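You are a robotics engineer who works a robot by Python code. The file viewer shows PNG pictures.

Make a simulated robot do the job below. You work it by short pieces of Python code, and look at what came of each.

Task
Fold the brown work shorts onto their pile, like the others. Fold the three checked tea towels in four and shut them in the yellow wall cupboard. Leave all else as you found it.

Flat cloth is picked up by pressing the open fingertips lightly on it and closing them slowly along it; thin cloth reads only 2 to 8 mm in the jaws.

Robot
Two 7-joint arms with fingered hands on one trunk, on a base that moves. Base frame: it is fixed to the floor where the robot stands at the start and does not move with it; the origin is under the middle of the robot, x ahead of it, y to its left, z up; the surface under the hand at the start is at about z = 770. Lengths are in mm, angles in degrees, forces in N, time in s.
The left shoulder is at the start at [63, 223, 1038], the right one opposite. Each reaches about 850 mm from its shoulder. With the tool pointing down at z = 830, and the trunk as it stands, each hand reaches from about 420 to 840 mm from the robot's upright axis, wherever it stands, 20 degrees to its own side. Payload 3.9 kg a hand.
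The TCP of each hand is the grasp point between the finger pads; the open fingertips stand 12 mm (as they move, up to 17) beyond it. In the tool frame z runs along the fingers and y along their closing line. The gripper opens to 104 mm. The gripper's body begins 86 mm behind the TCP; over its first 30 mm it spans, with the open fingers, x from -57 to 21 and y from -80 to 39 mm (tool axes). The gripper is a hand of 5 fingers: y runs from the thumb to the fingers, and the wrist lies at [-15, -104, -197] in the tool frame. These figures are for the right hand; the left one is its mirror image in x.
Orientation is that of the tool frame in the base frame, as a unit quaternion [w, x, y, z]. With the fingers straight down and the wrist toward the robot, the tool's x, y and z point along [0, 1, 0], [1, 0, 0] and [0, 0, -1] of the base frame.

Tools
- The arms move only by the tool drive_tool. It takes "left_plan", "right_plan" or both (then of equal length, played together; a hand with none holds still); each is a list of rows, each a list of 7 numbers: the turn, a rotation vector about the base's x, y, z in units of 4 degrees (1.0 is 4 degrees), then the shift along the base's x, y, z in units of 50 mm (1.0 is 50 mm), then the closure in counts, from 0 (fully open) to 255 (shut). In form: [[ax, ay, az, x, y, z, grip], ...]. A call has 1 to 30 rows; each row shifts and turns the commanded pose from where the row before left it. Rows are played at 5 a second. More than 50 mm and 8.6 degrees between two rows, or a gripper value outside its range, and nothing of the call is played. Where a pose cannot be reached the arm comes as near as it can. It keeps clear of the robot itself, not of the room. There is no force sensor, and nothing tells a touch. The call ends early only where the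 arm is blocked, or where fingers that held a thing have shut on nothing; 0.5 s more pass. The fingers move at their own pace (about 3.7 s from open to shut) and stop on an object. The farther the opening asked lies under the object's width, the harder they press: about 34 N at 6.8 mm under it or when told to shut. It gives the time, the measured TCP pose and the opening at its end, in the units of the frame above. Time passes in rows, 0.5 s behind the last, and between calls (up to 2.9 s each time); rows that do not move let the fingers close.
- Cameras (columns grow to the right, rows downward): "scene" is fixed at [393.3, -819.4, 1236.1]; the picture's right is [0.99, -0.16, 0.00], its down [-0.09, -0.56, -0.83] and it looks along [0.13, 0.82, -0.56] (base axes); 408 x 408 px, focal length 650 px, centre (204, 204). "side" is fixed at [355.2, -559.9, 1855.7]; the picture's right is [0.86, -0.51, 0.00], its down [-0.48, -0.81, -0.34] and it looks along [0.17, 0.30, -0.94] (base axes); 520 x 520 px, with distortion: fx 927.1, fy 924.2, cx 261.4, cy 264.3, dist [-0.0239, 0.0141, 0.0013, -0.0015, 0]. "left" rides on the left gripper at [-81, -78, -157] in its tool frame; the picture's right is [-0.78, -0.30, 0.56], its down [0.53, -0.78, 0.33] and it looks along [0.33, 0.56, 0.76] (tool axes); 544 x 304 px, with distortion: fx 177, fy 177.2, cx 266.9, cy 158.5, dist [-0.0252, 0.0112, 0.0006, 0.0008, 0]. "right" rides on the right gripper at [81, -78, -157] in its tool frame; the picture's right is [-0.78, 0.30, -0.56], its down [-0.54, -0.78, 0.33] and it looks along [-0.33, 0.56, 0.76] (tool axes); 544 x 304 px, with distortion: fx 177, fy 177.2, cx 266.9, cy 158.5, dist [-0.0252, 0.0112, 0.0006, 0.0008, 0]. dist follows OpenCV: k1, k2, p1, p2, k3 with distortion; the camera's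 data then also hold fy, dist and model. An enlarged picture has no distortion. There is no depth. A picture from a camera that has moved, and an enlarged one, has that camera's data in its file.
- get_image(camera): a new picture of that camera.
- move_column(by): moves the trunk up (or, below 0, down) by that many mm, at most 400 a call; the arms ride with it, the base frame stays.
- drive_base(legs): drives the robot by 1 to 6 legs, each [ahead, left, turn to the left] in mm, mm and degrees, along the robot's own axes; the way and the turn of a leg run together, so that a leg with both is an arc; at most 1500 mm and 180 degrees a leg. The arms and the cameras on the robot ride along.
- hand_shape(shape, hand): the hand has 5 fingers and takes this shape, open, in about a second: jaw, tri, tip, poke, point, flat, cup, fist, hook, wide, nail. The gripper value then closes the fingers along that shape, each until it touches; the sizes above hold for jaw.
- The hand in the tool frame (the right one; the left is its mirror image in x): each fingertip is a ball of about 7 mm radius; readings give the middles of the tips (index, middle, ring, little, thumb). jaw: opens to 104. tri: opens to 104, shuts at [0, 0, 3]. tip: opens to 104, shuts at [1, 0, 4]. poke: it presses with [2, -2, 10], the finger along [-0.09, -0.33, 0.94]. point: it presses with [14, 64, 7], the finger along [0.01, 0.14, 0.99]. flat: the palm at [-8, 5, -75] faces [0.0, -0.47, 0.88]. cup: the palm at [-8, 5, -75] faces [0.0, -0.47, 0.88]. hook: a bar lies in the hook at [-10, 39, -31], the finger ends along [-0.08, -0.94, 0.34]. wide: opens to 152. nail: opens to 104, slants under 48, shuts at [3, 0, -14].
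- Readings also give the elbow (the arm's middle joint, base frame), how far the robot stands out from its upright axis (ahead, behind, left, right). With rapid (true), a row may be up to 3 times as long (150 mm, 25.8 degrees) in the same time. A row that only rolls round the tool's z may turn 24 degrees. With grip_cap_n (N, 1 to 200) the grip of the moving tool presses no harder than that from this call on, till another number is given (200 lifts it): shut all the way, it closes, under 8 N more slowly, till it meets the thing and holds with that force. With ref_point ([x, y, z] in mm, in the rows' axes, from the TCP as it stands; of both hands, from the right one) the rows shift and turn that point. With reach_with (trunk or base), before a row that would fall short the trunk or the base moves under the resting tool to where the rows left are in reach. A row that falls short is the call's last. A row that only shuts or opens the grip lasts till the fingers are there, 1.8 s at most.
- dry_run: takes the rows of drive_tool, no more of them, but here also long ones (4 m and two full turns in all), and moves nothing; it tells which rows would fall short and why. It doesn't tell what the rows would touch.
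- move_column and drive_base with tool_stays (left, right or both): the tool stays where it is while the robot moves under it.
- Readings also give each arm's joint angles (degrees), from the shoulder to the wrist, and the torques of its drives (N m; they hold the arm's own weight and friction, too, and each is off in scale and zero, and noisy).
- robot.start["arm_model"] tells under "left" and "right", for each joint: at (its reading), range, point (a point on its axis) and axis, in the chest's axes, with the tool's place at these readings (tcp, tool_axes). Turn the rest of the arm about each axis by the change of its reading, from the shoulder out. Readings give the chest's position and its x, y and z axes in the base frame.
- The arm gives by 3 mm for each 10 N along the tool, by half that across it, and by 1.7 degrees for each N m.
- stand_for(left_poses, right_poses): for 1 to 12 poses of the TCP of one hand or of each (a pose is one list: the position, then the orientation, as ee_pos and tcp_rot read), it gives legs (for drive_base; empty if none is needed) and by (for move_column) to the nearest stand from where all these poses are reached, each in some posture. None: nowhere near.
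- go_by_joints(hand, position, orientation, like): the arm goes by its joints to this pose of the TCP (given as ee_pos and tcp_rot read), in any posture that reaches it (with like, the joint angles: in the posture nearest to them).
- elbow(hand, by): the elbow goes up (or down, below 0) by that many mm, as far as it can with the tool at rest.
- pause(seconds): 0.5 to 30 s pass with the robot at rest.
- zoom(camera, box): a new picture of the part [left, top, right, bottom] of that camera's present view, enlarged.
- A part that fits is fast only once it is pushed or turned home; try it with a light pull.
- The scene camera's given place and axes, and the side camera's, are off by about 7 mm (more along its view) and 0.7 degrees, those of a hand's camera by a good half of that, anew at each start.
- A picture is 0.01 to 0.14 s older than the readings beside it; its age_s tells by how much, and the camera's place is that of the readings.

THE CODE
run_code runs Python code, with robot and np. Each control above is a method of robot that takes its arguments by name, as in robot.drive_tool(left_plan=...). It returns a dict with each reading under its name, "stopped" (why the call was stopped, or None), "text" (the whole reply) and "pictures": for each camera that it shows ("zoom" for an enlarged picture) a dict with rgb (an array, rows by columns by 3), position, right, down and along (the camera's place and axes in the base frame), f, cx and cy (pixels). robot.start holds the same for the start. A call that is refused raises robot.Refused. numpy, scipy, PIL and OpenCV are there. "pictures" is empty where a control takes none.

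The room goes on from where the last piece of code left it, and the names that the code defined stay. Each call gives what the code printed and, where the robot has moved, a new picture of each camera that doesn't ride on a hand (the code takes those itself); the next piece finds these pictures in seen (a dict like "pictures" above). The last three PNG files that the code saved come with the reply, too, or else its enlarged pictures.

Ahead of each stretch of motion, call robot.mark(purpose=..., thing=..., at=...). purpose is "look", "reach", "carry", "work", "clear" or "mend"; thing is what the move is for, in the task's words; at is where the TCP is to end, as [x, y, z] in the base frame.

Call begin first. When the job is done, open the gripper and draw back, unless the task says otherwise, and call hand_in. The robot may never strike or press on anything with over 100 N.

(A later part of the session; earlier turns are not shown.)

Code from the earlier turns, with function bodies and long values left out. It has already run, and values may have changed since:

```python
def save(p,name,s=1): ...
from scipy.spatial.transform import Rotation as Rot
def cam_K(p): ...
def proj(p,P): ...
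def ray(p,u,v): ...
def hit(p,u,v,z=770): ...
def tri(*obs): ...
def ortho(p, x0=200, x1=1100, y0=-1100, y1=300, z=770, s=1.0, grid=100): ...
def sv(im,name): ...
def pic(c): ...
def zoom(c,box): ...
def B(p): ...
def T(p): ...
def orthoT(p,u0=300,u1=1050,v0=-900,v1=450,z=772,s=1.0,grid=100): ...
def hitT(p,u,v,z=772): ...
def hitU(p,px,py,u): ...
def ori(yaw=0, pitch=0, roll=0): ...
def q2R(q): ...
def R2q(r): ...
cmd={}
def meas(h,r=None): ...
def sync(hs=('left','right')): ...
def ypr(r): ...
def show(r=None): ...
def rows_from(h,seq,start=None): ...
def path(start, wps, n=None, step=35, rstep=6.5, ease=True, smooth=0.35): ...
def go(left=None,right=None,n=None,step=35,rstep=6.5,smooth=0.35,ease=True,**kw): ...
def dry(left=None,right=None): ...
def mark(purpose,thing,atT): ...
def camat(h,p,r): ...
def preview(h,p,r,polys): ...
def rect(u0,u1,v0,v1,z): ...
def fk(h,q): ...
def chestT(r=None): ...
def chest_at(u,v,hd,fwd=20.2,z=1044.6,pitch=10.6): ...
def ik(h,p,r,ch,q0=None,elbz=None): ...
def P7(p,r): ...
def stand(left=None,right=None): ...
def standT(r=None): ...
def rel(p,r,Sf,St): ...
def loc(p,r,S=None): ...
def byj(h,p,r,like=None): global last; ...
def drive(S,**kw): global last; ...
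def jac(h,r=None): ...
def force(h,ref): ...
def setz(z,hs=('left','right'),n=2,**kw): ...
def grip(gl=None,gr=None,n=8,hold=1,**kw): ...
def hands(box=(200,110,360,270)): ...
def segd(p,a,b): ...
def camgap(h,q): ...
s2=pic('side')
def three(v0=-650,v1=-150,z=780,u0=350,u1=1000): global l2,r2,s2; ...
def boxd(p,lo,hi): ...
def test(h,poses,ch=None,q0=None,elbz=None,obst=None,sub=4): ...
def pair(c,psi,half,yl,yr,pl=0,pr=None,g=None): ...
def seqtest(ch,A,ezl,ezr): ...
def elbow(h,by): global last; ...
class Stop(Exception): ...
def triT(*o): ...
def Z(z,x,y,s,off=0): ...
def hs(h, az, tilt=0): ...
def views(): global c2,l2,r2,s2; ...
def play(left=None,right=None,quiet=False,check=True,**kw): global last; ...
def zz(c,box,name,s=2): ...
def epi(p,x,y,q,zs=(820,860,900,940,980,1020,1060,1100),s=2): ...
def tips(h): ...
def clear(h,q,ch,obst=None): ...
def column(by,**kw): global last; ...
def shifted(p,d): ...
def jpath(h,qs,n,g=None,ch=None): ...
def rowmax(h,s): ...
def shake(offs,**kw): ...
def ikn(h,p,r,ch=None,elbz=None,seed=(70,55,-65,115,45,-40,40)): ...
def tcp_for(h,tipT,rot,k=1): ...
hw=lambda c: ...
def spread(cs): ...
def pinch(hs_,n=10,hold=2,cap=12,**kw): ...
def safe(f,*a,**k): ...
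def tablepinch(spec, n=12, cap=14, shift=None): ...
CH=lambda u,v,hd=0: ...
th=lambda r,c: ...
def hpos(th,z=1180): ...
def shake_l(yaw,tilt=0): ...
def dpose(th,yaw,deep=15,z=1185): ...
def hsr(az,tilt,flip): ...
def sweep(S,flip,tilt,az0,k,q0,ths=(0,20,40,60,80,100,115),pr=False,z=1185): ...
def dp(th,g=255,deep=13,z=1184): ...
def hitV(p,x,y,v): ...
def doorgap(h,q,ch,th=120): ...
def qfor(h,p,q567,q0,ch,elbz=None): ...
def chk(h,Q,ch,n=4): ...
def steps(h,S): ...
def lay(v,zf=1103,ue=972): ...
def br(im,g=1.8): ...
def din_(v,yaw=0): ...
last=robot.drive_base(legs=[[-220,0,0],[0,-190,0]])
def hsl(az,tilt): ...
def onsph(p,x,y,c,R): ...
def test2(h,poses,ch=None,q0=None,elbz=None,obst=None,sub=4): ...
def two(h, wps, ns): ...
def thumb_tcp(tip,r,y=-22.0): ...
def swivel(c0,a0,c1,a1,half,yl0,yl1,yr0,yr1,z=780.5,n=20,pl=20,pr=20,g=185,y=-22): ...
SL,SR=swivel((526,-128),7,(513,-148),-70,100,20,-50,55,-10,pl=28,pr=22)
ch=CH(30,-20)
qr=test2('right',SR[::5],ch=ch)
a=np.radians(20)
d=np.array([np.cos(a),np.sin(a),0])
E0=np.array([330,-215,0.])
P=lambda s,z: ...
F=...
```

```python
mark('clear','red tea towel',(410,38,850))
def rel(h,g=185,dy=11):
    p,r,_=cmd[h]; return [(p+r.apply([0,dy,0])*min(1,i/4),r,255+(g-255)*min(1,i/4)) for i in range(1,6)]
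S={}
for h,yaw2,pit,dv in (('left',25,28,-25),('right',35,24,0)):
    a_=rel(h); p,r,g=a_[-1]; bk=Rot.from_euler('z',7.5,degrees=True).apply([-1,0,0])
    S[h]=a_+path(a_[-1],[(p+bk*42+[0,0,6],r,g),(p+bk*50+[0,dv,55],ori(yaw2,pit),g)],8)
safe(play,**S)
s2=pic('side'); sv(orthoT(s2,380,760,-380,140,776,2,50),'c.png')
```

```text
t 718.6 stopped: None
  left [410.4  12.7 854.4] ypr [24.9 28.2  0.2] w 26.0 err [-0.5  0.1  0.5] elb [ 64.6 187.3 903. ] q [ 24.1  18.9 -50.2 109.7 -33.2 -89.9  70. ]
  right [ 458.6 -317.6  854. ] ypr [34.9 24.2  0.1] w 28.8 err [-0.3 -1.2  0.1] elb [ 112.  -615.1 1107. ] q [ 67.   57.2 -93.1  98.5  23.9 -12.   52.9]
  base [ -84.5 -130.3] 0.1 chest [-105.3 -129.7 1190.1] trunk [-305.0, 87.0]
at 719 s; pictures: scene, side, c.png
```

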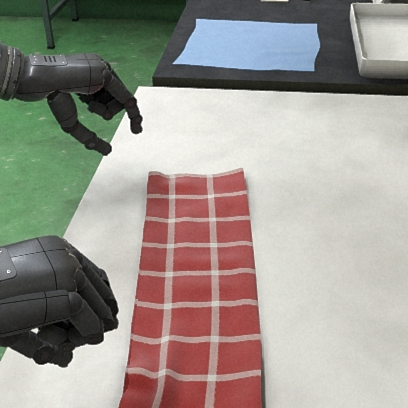

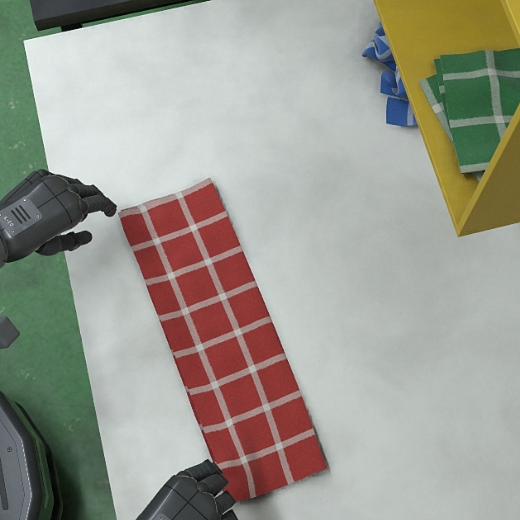

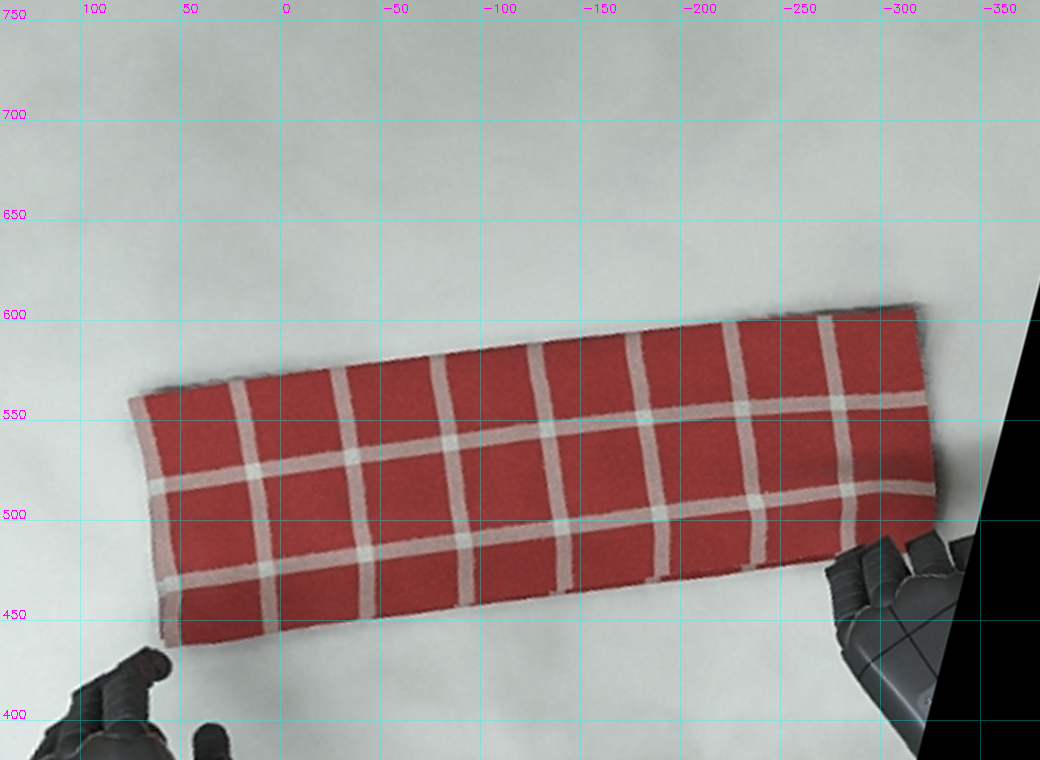

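```python
SL,SR=swivel((524,-132),7,(513,-148),-70,100,25,-42,52,-12,pl=28,pr=22)
mark('reach','red tea towel: press to turn the strip',SR[0][0])
drive((30,-20,0))
ql=test2('left',SL[::5]); qr=test2('right',SR[::5])
```

```text
t 720.5 stopped: None
  left [524.8 122.6 853.5] ypr [24.9 27.7  0. ] w 26.0 err [0. 0. 0.] elb [177.6 296.9 903. ] q [ 24.1  18.9 -50.  109.7 -32.8 -89.8  70. ]
  right [ 573.1 -206.9  853.5] ypr [35.  24.1  0.2] w 28.8 err [0. 0. 0.] elb [ 225.9 -505.2 1107. ] q [ 67.1  57.  -93.2  98.3  23.9 -12.   52.9]
  base [ 28.6 -20.5] 0.3 chest [   9.   -19.5 1190.1] trunk [-305.0, 87.0]
   l [528. -25. 793.] e 0.0 q [ 27.  -3. -60.  81. -44. -89.  82.] elb [198. 169. 900.] cam 107 cup/table [271  48] door 207
   l [553. -32. 793.] e 0.0 q [ 30.   2. -61.  84. -37. -76.  76.] elb [210. 202. 904.] cam 107 cup/table [276  48] door 235
   l [589. -57. 793.] e 0.0 q [ 36.   8. -63.  82. -23. -55.  68.] elb [239. 236. 924.] cam 107 cup/table [248  48] door 189
   l [613. -96. 793.] e 0.0 q [ 46.  11. -70.  73.  -5. -33.  58.] elb [280. 248. 962.] cam 107 cup/table [224  48] door 133
   l [ 620. -126.  793.] e 0.0 q [ 56.   9. -83.  63.  10. -17.  52.] elb [ 315.  239. 1003.] cam 107 cup/table [213  48] door 92
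   r [ 548. -216.  792.] e 0.0 q [  77.   52. -116.   84.   21.   14.   53.] elb [ 256. -486. 1126.] cam 107 cup/table [219  52] door 424
   r [ 523. -222.  792.] e 0.0 q [ 56.  60. -90.  97.  19.  -5.  50.] elb [ 198. -512. 1083.] cam 107 cup/table [263  52] door 458
   r [ 484. -219.  792.] e 0.0 q [ 28.  58. -63. 113.  -6. -33.  69.] elb [ 141. -510. 1027.] cam 107 cup/table [291  52] door 471
   r [ 452. -202.  792.] e 0.0 q [ 19.  49. -60. 121. -19. -63.  79.] elb [ 128. -476.  976.] cam 107 cup/table [325  52] door 448
   r [ 438. -186.  792.] e 0.0 q [ 17.  39. -60. 121. -26. -80.  81.] elb [ 128. -434.  938.] cam 107 cup/table [351  52] door 412
at 720 s; pictures: scene, side
```

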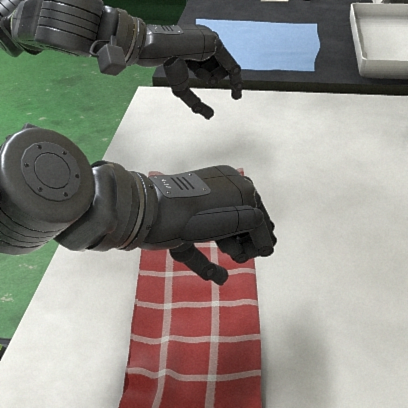

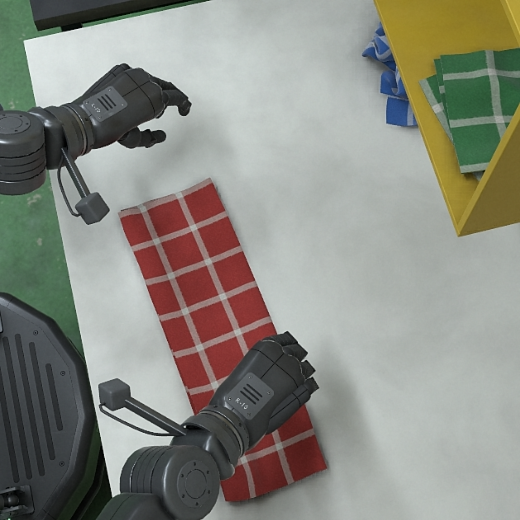

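```python
print(np.array(last['left_fingertips'])[4],np.array(last['right_fingertips'])[4])
up=np.array([0,0,1.])
go(left=[(SL[0][0]+up*30,SL[0][1],185),(SL[0][0]+up*7,SL[0][1],185)],right=[(SR[0][0]+up*30,SR[0][1],185),(SR[0][0]+up*7,SR[0][1],185)],n=8,quiet=True)
ref=last
play(left=[(SL[0][0]+up*3,SL[0][1],185),SL[0]],right=[(SR[0][0]+up*3,SR[0][1],185),SR[0]])
print(force('left',ref),force('right',ref)); print(tips('left')[4],tips('right')[4])
```

```text
[ -0.1 -23.4   2.8] [  0.5 -21.7   2.3]
t 724.2 stopped: None
  left [527.8 -24.6 793.7] ypr [24.9 27.8  0.1] w 28.8 err [-0.3  0.5  0.2] elb [218.6 183.8 911. ] q [ 31.8  -0.5 -65.9  82.2 -37.7 -92.3  85.4]
  right [ 547.3 -216.5  791.8] ypr [52.  22.  -0.3] w 29.0 err [-0.7 -0.4  0.3] elb [ 259.  -486.2 1132. ] q [  78.8   51.5 -119.2   85.3   27.4   13.8   48. ]
  base [ 28.6 -20.5] 0.3 chest [   8.4  -21.1 1190. ] trunk [-305.0, 87.0]
[-3.6  0.7  2.3] [ 0.4  0.5 -0.4]
[511.  -32.  781.2] [ 535.1 -231.4  781.5]
at 724 s; pictures: scene, side
```

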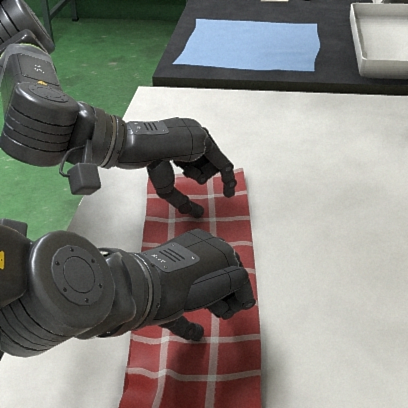

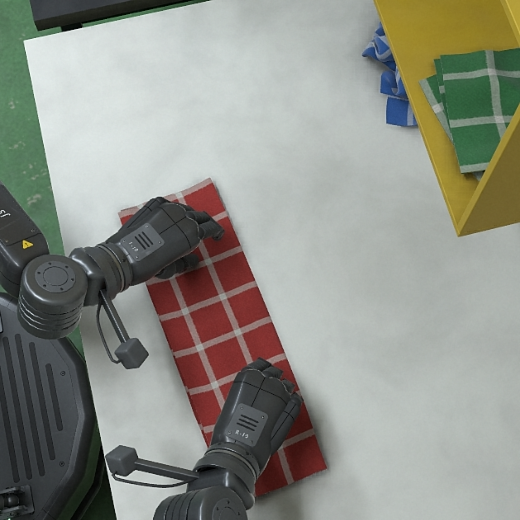

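```python
SL,SR=swivel((524,-132),7,(513,-148),-70,100,25,-42,52,-12,pl=28,pr=22,z=777.5)
play(left=[SL[0]],right=[SR[0]],quiet=True)
print(force('left',ref),force('right',ref)); print(tips('left')[4],tips('right')[4],last['left_gripper_opening'] if 'left_gripper_opening' in last else '')
```

```text
[-2.2  0.4  3.2] [-1.9 -1.1  4.7]
[511.5 -32.5 779.4] [ 535.5 -232.   780. ]
at 725 s; pictures: scene, side
```

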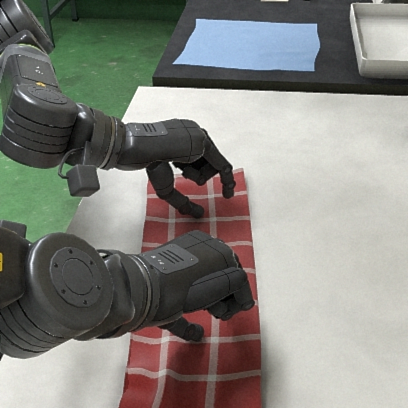

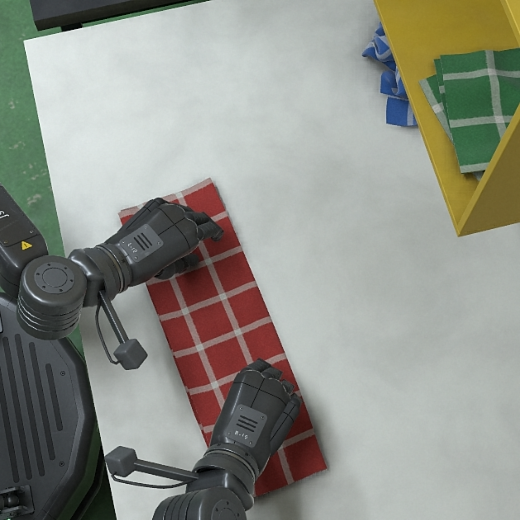

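```python
mark('work','red tea towel: turn the strip for the second fold',SR[-1][0])
print(steps('left',SL[1:]),steps('right',SR[1:]))
safe(play,left=SL[1:],right=SR[1:])
views(); sv(orthoT(s2,280,760,-380,140,776,2,50),'c.png')
```

```text
(np.float64(4.5), np.float64(9.9)) (np.float64(4.3), np.float64(8.3))
t 729.5 stopped: None
  left [ 619.6 -124.3  793.1] ypr [-42.   28.1   0. ] w 29.5 err [-0.8  1.6  2.6] elb [ 317.5  241.5 1008. ] q [ 57.6   9.9 -85.   63.8   7.4 -16.4  57.4]
  right [ 437.5 -187.   791.9] ypr [-11.7  21.9   0.1] w 28.8 err [-0.4 -0.8  3.4] elb [  74. -397.  902.] q [  3.9  30.7 -43.3 121.5 -29.3 -73.3  66.8]
  base [ 28.6 -20.5] 0.3 chest [   7.   -19.7 1190.1] trunk [-305.0, 87.0]
at 729 s; pictures: scene, side, a.png, b.png, c.png
```

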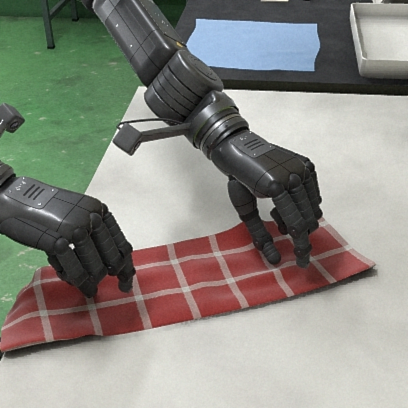

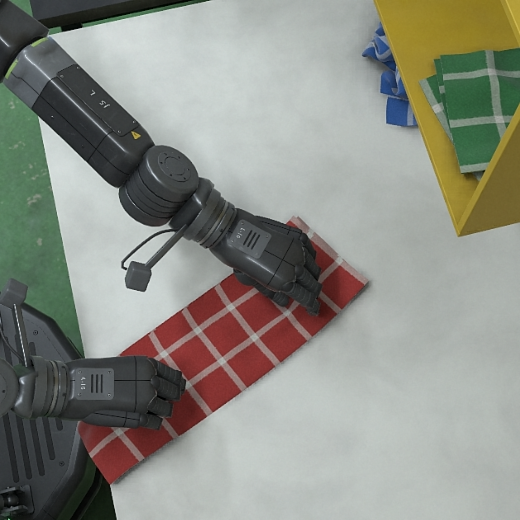

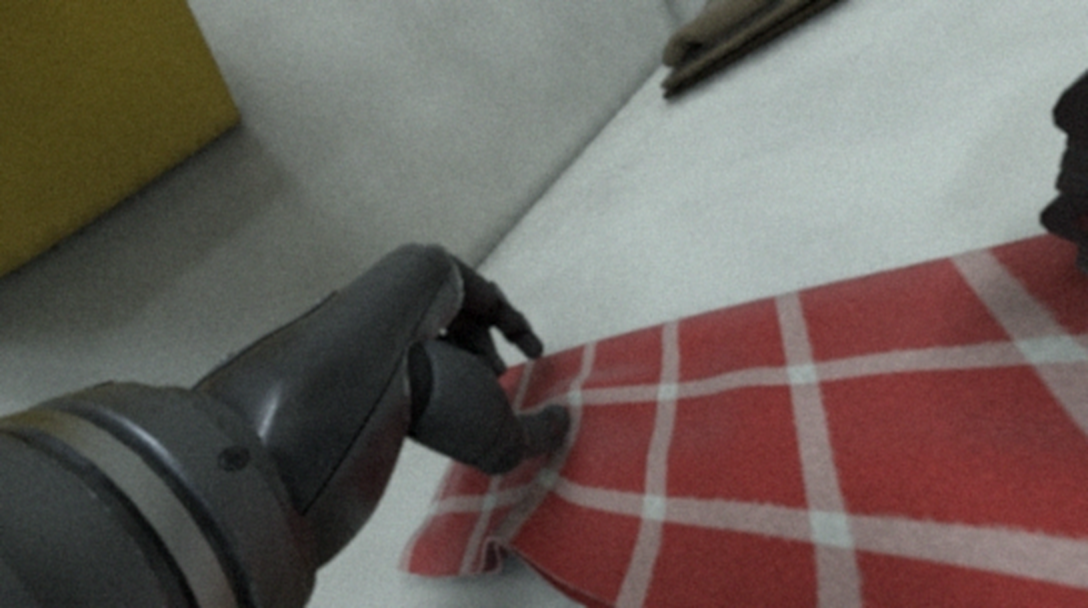

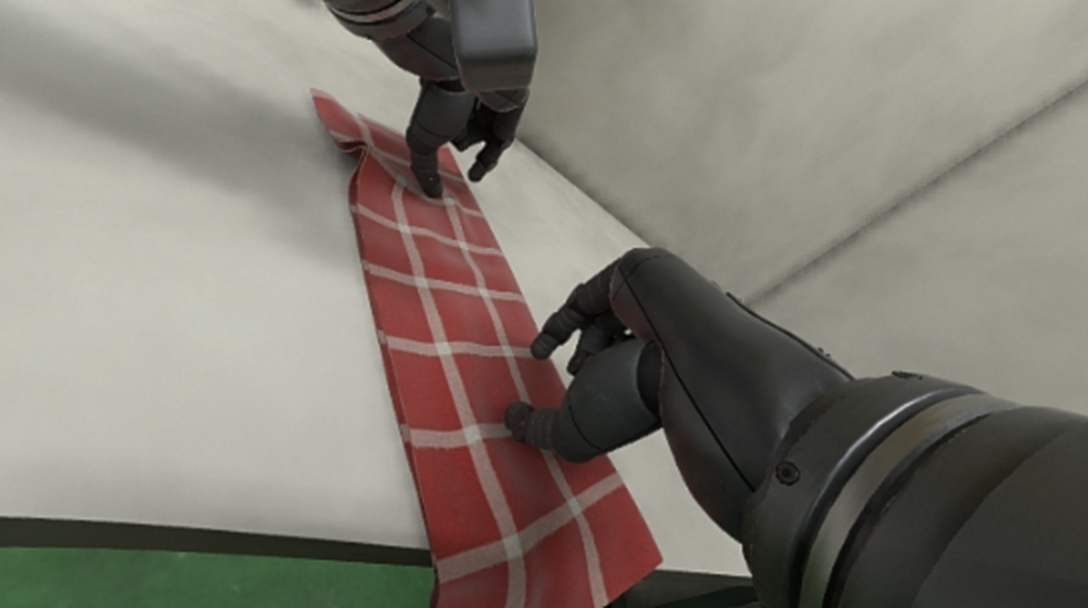

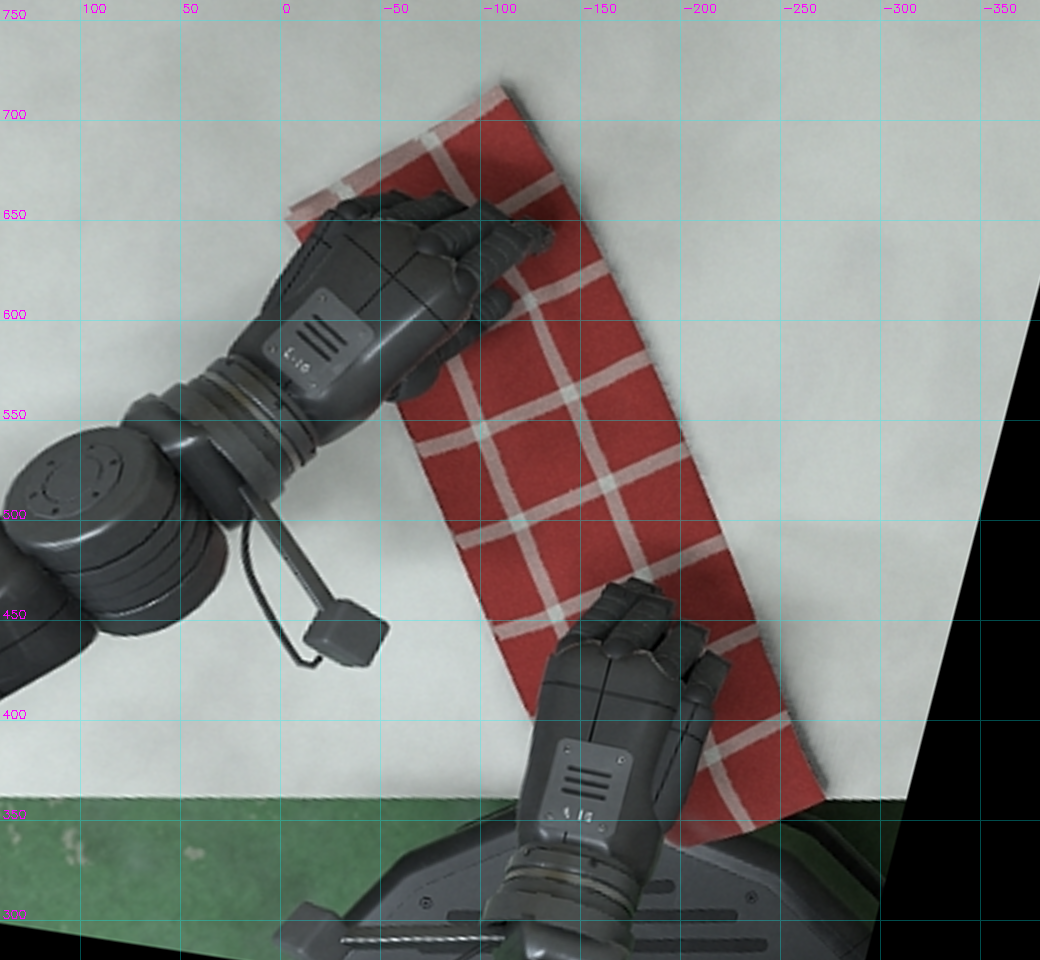

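```python
pl_,rl_,_=cmd['left']; th=pl_+rl_.apply([0,-22,3])
S=[(thumb_tcp(th+[0.3*i,0.1*i,0],ori(-42-2.6*i,28)),ori(-42-2.6*i,28),185) for i in range(1,5)]
print(doorgap('left',np.array(last['left_joint angles']),chestT()))
test2('left',[S[-1]])
```

```text
86
   l [ 619. -128.  790.] e 0.0 q [  66.    8. -100.   56.   16.   -1.   59.] elb [ 339.  235. 1046.] cam 107 cup/table [211  45] door 61
at 729 s; pictures: none, as the robot has not moved
```

```python
safe(play,left=S)
print(doorgap('left',np.array(last['left_joint angles']),chestT()))
views()
```

```text
t 730.8 stopped: None
  left [ 618.5 -126.5  793.3] ypr [-52.2  27.9   0.2] w 26.2 err [-0.6  1.1  2.8] elb [ 340.1  238.7 1047. ] q [ 66.4   9.3 -99.5  58.   17.5  -1.9  57.6]
  right [ 437.4 -186.9  791.6] ypr [-11.8  21.9  -0. ] w 30.5 err [-0.5 -0.7  3.1] elb [  74. -397.  901.] q [  3.9  30.7 -43.3 121.4 -29.3 -73.3  66.8]
  base [ 28.6 -20.5] 0.3 chest [   6.9  -19.7 1190.1] trunk [-305.0, 87.0]
57
at 731 s; pictures: scene, side, a.png, b.png
```

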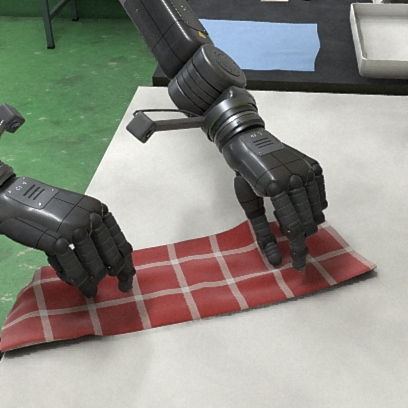

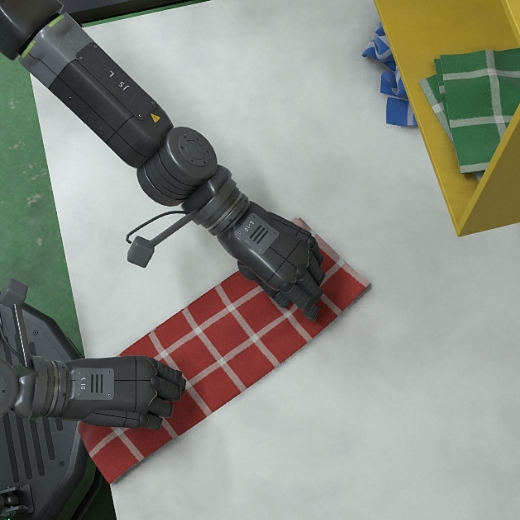

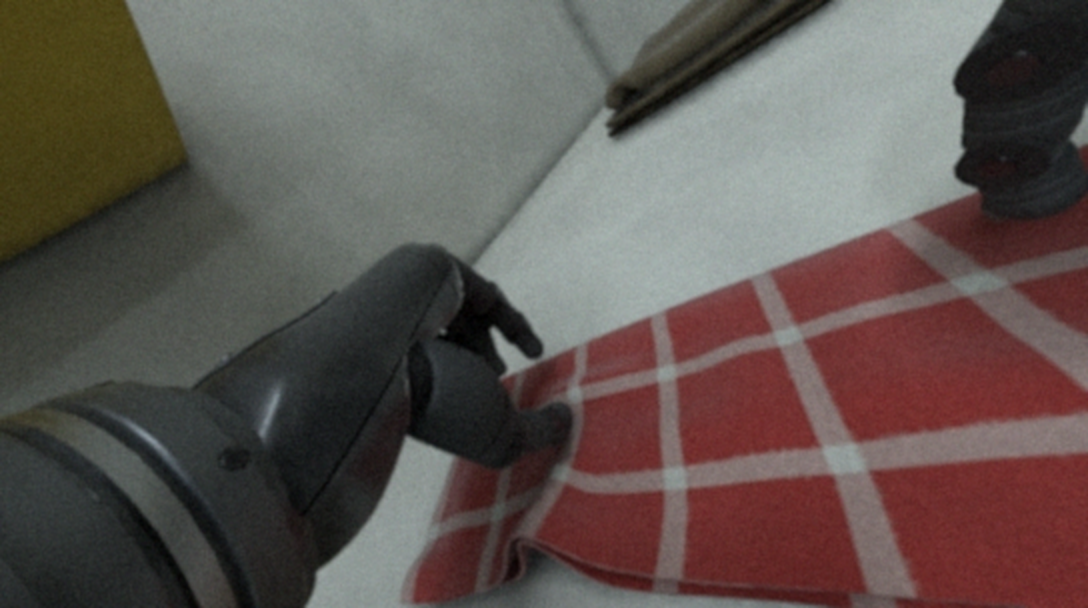

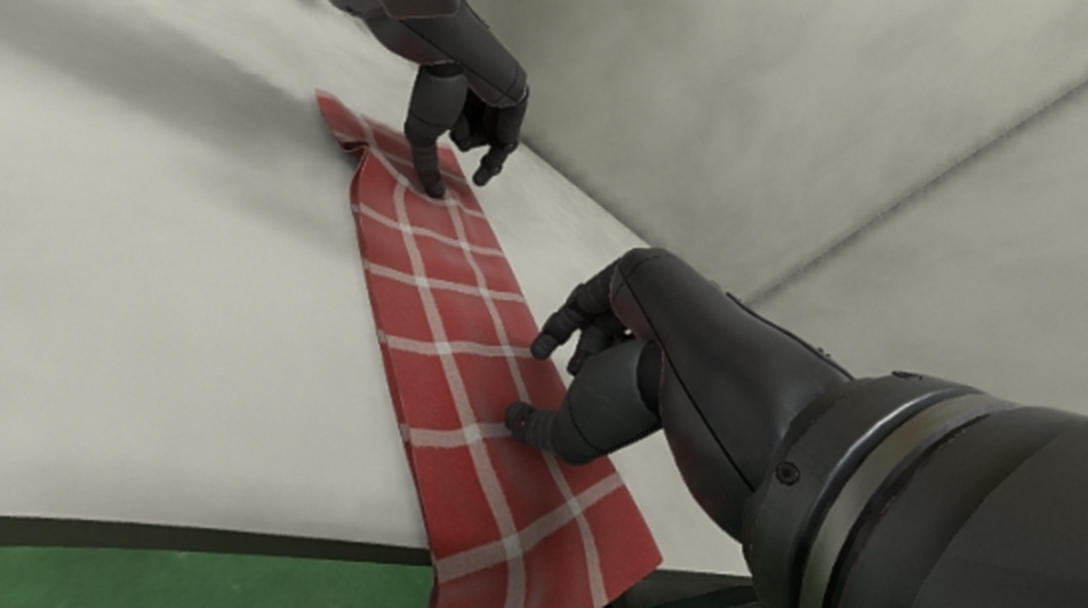

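```python
mark('mend','red tea towel: smooth a pleat',(672,-45,792))
r_=ori(-28,28); p0=np.array([648,-44,777.5]); dd=np.array([np.cos(np.radians(20)),np.sin(np.radians(20)),0])
W=[(cmd['left'][0]+[0,0,30],ori(-48,28),185),(thumb_tcp(p0+[0,0,32],r_),r_,185),(thumb_tcp(p0,r_),r_,185)]
test2('left',W)
S=path(cmd['left'],W,9,smooth=0.2)+[(thumb_tcp(p0+dd*s,r_),r_,185) for s in (0,4,8,12)]
safe(play,left=S)
views(); sv(orthoT(s2,280,760,-380,140,776,2,50),'c.png')
```

```text
l [ 619. -128.  820.] e 0.0 q [ 67.  11. -95.  65.  17. -11.  58.] elb [ 339.  250. 1050.] cam 107 cup/table [189  55] door 48
   l [664. -52. 822.] e 0.0 q [ 59.  15. -81.  68.   3. -27.  65.] elb [ 317.  272. 1018.] cam 107 cup/table [171  75] door 50
   l [664. -52. 790.] e 0.0 q [ 55.  13. -79.  62.  -2. -23.  67.] elb [ 308.  259. 1000.] cam 107 cup/table [178  45] door 70
t 734.0 stopped: None
  left [673.3 -48.7 792.8] ypr [-28.   28.1   0.1] w 27.5 err [-1.9 -0.3  2.3] elb [ 310.8  257.3 1003. ] q [ 55.8  12.6 -78.4  60.5  -0.1 -21.8  64.8]
  right [ 437.  -186.9  791.7] ypr [-11.7  21.9   0.1] w 28.2 err [-0.9 -0.6  3.2] elb [  74. -397.  902.] q [  3.8  30.6 -43.3 121.5 -29.2 -73.3  66.8]
  base [ 28.6 -20.5] 0.3 chest [   6.7  -19.9 1190.2] trunk [-305.0, 87.0]
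at 734 s; pictures: scene, side, a.png, b.png, c.png
```

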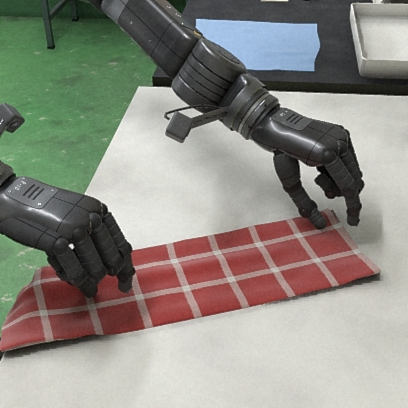

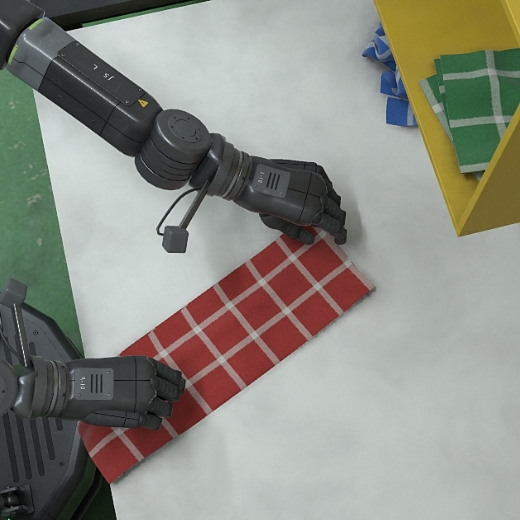

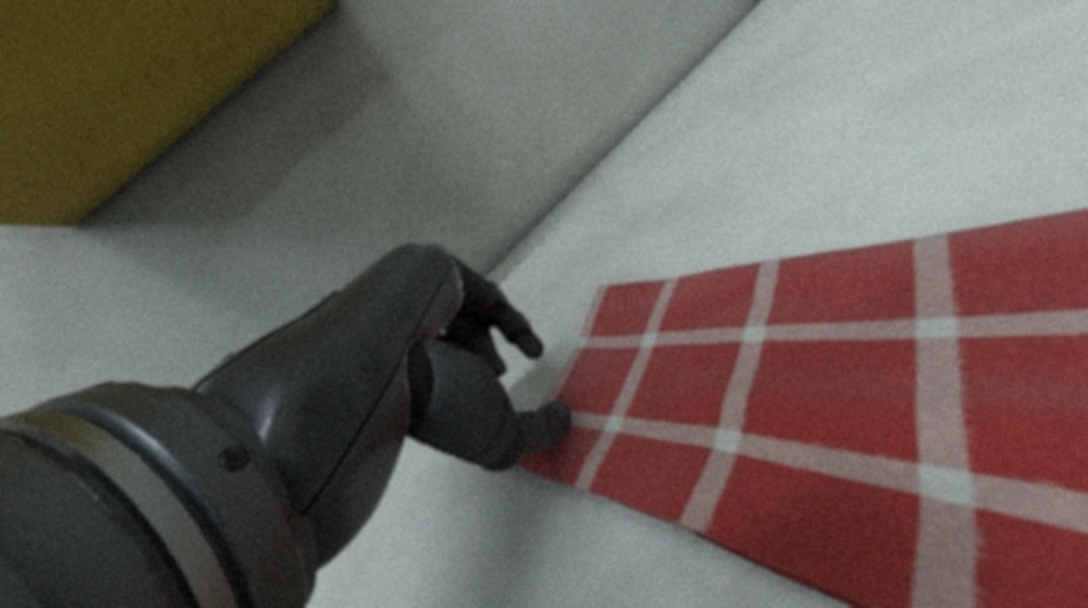

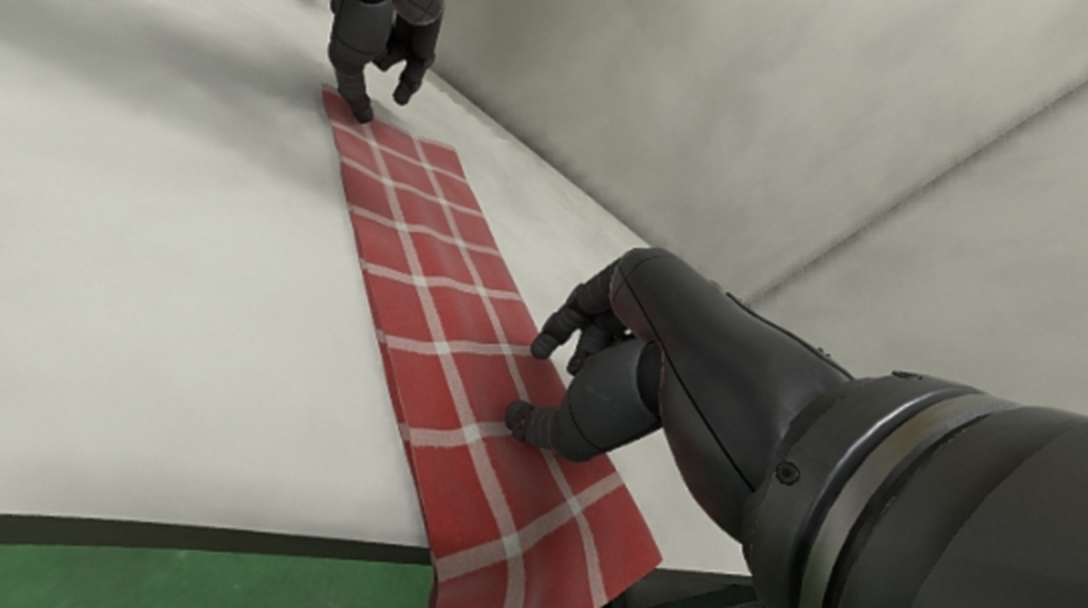

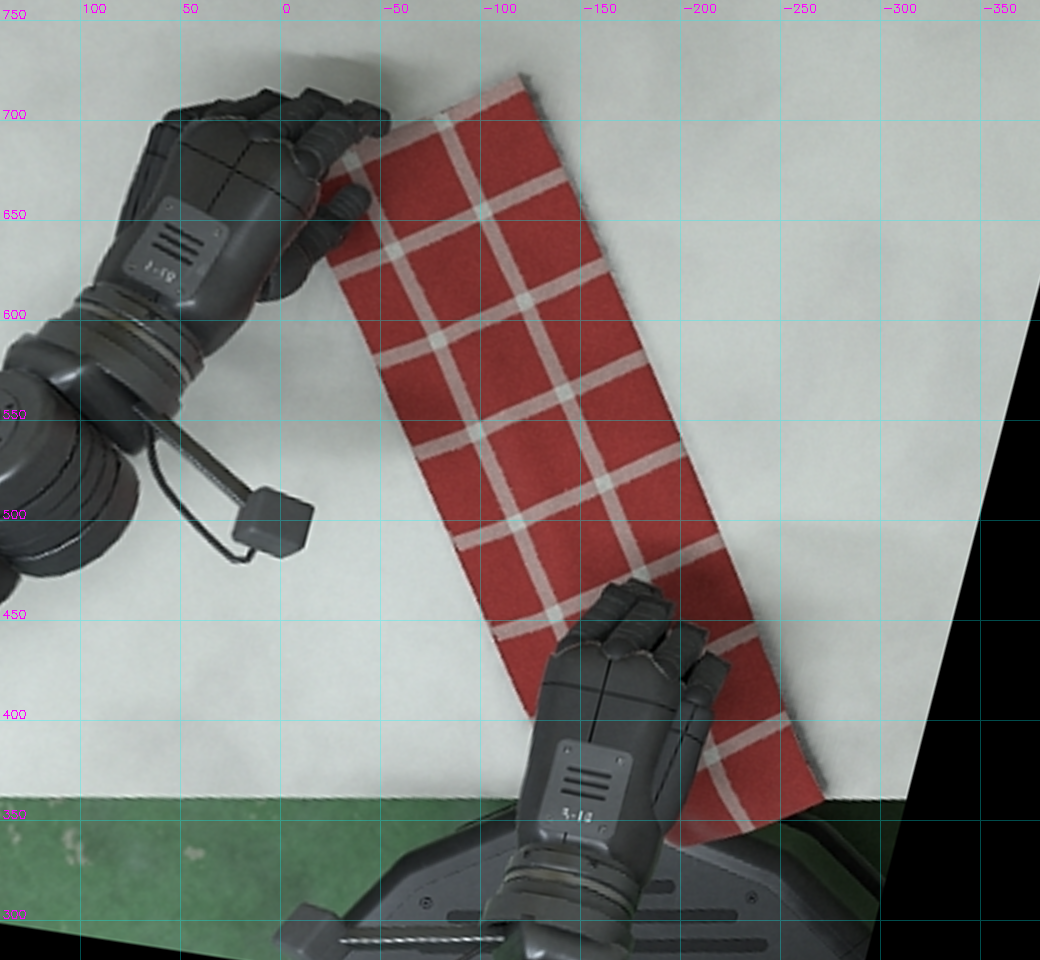

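```python
az=22.8; a=np.radians(az); d=np.array([np.cos(a),np.sin(a),0]); E0=np.array([337,-219,0.])
P=lambda s,z: E0+d*s+[0,0,z]
W=[(cmd['right'][0]+[-10,-5,35],ori(-5,28),170),(P(-25,815),ori(az,48),150),(P(-28,782),ori(az,60),150)]
for ez in (None,850,950,1020):
    print(ez); test2('right',W+[(P(10,775),ori(az,60),150)],elbz=ez)
```

```text
None
   r [ 428. -191.  824.] e 0.0 q [  1.  38. -43. 128. -32. -67.  68.] elb [  59. -430.  922.] cam 107 cup/table [362  36] door 417
   r [ 314. -229.  815.] e 0.0 q [-22.  67. -47. 122. -99. -47. 133.] elb [   3. -536. 1054.] cam 107 cup/table [398  68] door 484
   r [ 311. -230.  782.] e 0.0 q [ -17.   57.  -53.  105. -120.  -59.  149.] elb [  -3. -509. 1007.] cam 107 cup/table [506  40] door 581
   r [ 346. -215.  775.] e 0.0 q [ -12.   53.  -53.  103. -119.  -54.  149.] elb [  10. -495.  985.] cam 107 cup/table [502  38] door 574
850
   r [ 428. -191.  824.] e 0.0 q [-17.   5. -14. 128. -25. -47.  26.] elb [ -42. -265.  875.] cam 107 cup/table [362  59] door 417
   r [ 314. -229.  815.] e 0.0 q [-31. -21.  34. 122.  91. -62. -94.] elb [-109. -135.  921.] cam 88 cup/table [398  73] door 484
   r [ 311. -230.  782.] e 0.0 q [ -27.  -21.   39.  105.  108.  -71. -113.] elb [ -88. -136.  910.] cam 84 cup/table [506  73] door 581
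   r [ 346. -215.  775.] e 0.0 q [ -24.  -19.   33.  103.  108.  -64. -115.] elb [ -76. -147.  900.] cam 85 cup/table [502  49] door 574
950
   r [ 428. -191.  824.] e 0.0 q [ 12.  44. -56. 128. -31. -73.  78.] elb [ 101. -458.  950.] cam 107 cup/table [362  59] door 417
   r [ 314. -229.  815.] e 0.0 q [-44.  11.  10. 122. -60.  26.  72.] elb [-170. -308.  953.] cam 107 cup/table [398  66] door 484
   r [ 311. -230.  782.] e 0.0 q [-41.  19.   0. 105. -13.  39.  25.] elb [-147. -348.  947.] cam 107 cup/table [506  73] door 581
   r [ 346. -215.  775.] e 0.0 q [-31.  34. -18. 103.  24.  37.  -4.] elb [ -85. -420.  948.] cam 107 cup/table [502  49] door 574
1020
   r [ 428. -191.  824.] e 0.0 q [ 42.  50. -92. 128. -26. -84.  99.] elb [ 193. -480. 1020.] cam 107 cup/table [362  59] door 417
   r [ 314. -229.  815.] e 0.0 q [ -41.   52.  -20.  122. -115.  -29.  142.] elb [ -78. -496. 1025.] cam 107 cup/table [398  73] door 484
   r [ 311. -230.  782.] e 0.0 q [  -6.   61.  -69.  105. -113.  -66.  146.] elb [  32. -518. 1014.] cam 107 cup/table [506  38] door 581
   r [ 346. -215.  775.] e 0.0 q [  30.   57. -110.  103.  -96.  -79.  141.] elb [ 133. -506. 1018.] cam 107 cup/table [502  40] door 574
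at 734 s; pictures: none, as the robot has not moved
```

```python
mark('reach','red tea towel: near end of the strip',P(10,775))
safe(go,right=W,n=13)
views(); zr=zz('right',[170,110,330,250],'c.png',2); print(tips('right')[[0,4]])
```

```text
t 737.5 stopped: None
  left [673.9 -48.6 793.5] ypr [-28.   28.2   0.1] w 27.8 err [-1.3 -0.3  3. ] elb [ 310.8  257.3 1004. ] q [ 55.8  12.5 -78.3  60.4  -0.2 -21.7  64.8]
  right [ 309.7 -230.2  782.5] ypr [22.7 59.9 -0.1] w 42.5 err [-1.5 -0.4  0.5] elb [ -21.4 -502.7 1003. ] q [ -23.    55.   -45.5  105.9 -123.4  -55.6  150.6]
  base [ 28.6 -20.5] 0.3 chest [   6.4  -20.7 1190.5] trunk [-305.0, 87.0]
[[ 327.  -223.5  805.3]
 [ 298.  -234.5  755.5]]
at 738 s; pictures: scene, side, a.png, b.png, c.png
```

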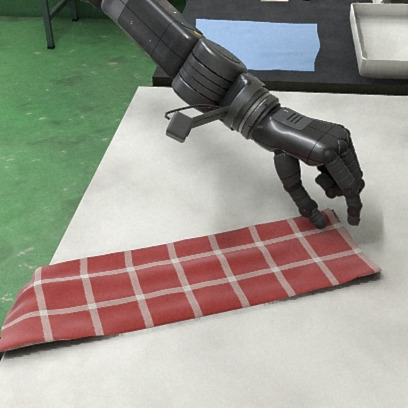

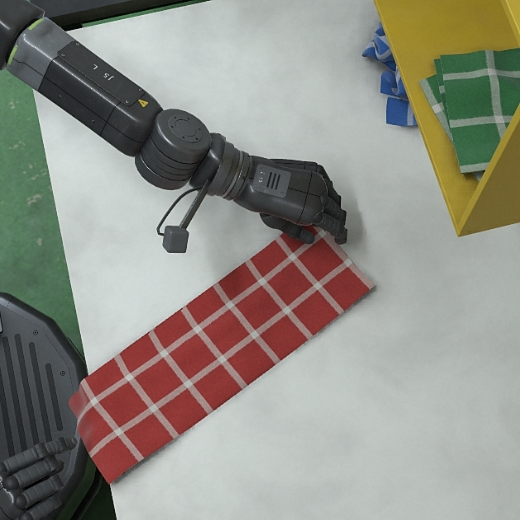

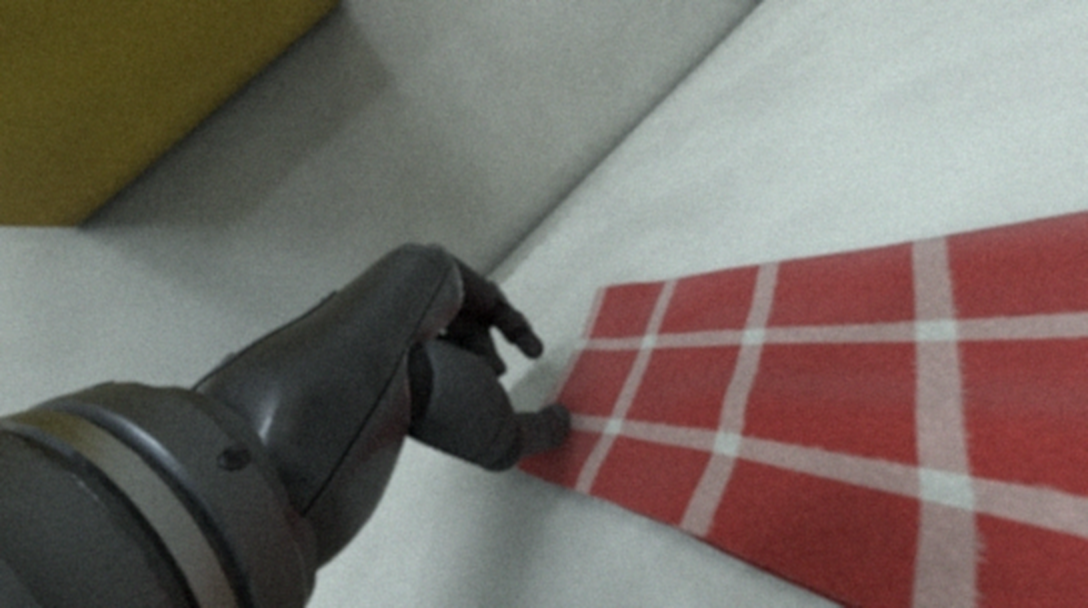

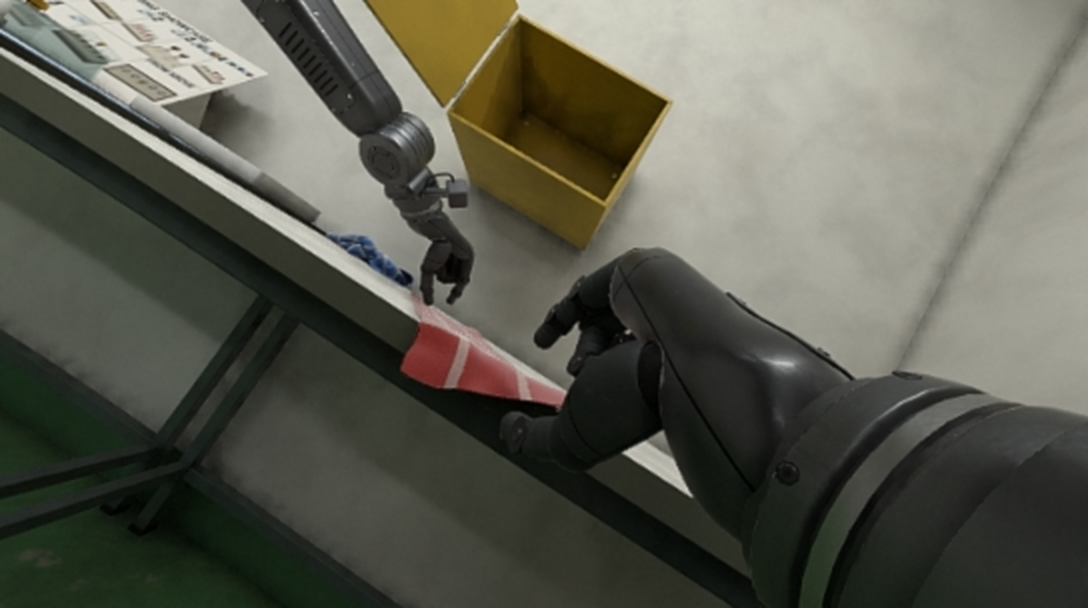

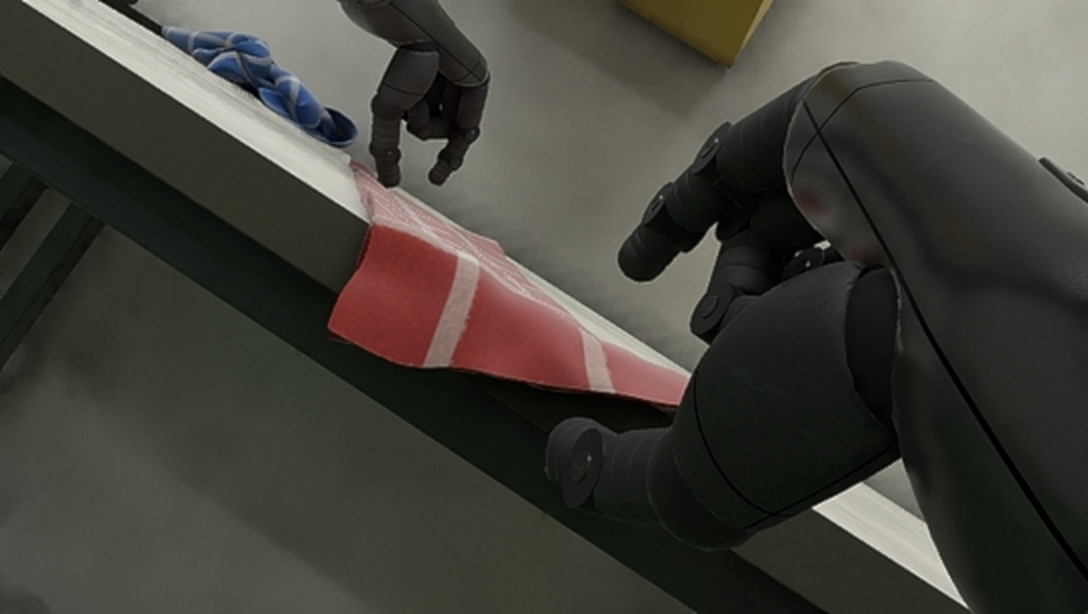

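```python
zs=zz('side',[50,370,170,490],'a.png',2)
```

```text
at 738 s; pictures: a.png
```

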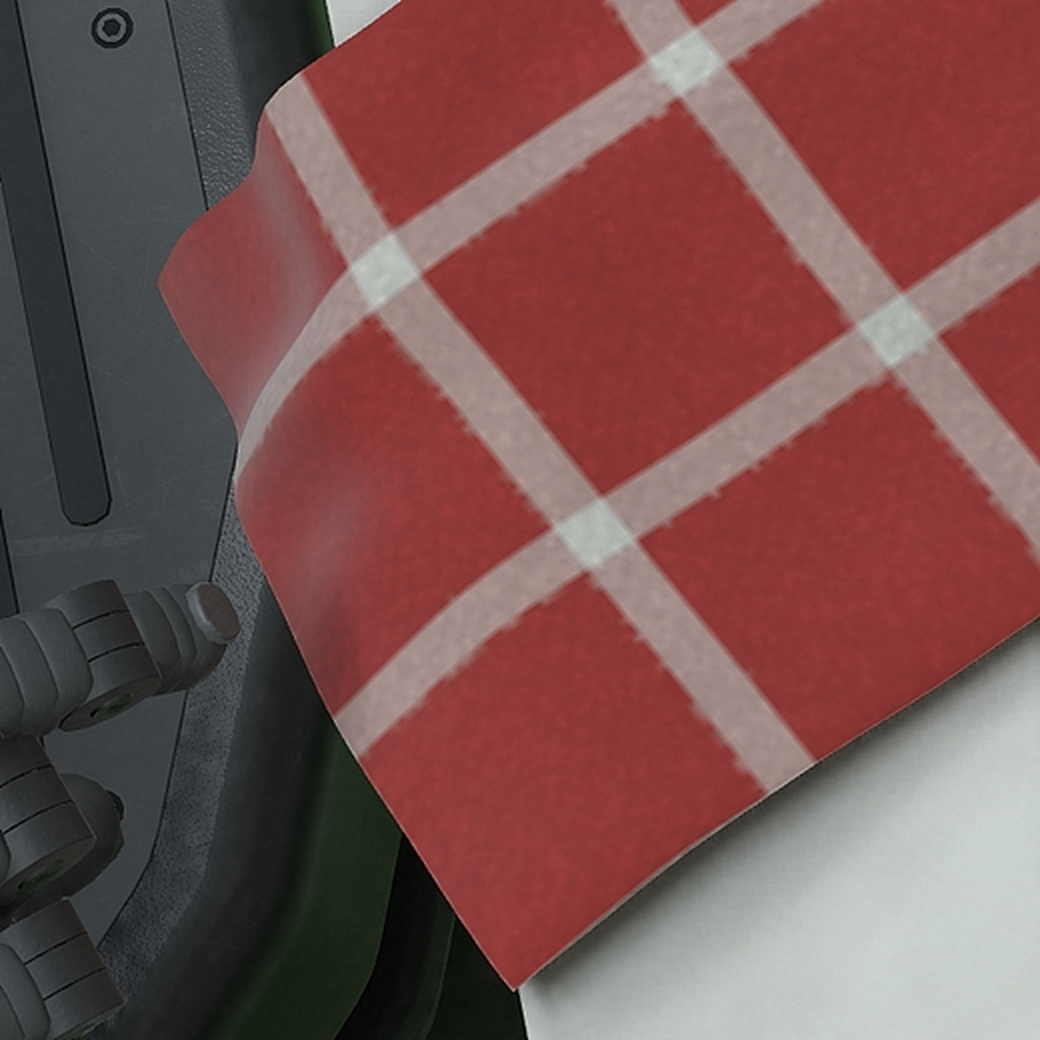

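```python
for a_,b_ in [((158,285),(329,331)),((238,465),(437,368)),((347,737),(602,393)),((283,592),(520,382))]:
    print(triT((zs,a_[0]/2,a_[1]/2),(zr,b_[0]/2,b_[1]/2)))
print('index tip',hitT(zs,215/2,612/2,807),tips('right')[0])
print('table edge',hitT(zs,520/2,1000/2,772),hitT(zs,330/2,40/2,772))
print(T(zr['position']))
```

```text
(array([ 327.4, -161.7,  745.9]), [1.1, 1.1])
(array([ 334.4, -190.7,  752. ]), [1.1, 1.1])
(array([ 344.3, -234. ,  769.7]), [0.6, 0.6])
(array([ 338.4, -211.7,  760.6]), [1.4, 1.4])
index tip [ 335.9 -220.3  807. ] [ 327.  -223.5  805.3]
table edge [ 360.4 -273.6  772. ] [ 360.3 -139.3  772. ]
[ 117.2 -222.6  793.7]
at 738 s; pictures: none, as the robot has not moved
```

```python
r_=ori(az,60)
S=path(cmd['right'],[((330,-222,767),r_,150),((351,-213,766),r_,150)],5,smooth=0.2)
S+=[(np.array([351-3*i/6,-213-1.0*i/6,766+9*i/6]),r_,150+105*i/6) for i in range(1,7)]; S+=[S[-1]]*2
safe(play,right=S,grip_cap_n=14); cmd['right']=S[-1]
zr=zz('right',[170,110,330,250],'c.png',2); print(tips('right')[[0,4]])
```

```text
t 740.6 stopped: None
  left [673.5 -48.7 794. ] ypr [-28.   28.2   0.1] w 24.8 err [-1.7 -0.4  3.5] elb [ 310.8  257.3 1004. ] q [ 55.8  12.6 -78.3  60.5  -0.2 -21.7  64.8]
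  right [ 347.2 -214.   775.7] ypr [22.6 59.9 -0.3] w 10.5 err [-0.8 -0.   0.7] elb [  -6.2 -486.8  979. ] q [ -16.7   50.9  -46.   103.2 -122.4  -50.4  150.6]
  base [ 28.6 -20.5] 0.3 chest [   6.3  -20.6 1190.6] trunk [-305.0, 87.0]
[[ 352.5 -208.3  780.8]
 [ 344.1 -213.9  768.3]]
at 741 s; pictures: scene, side, c.png
```

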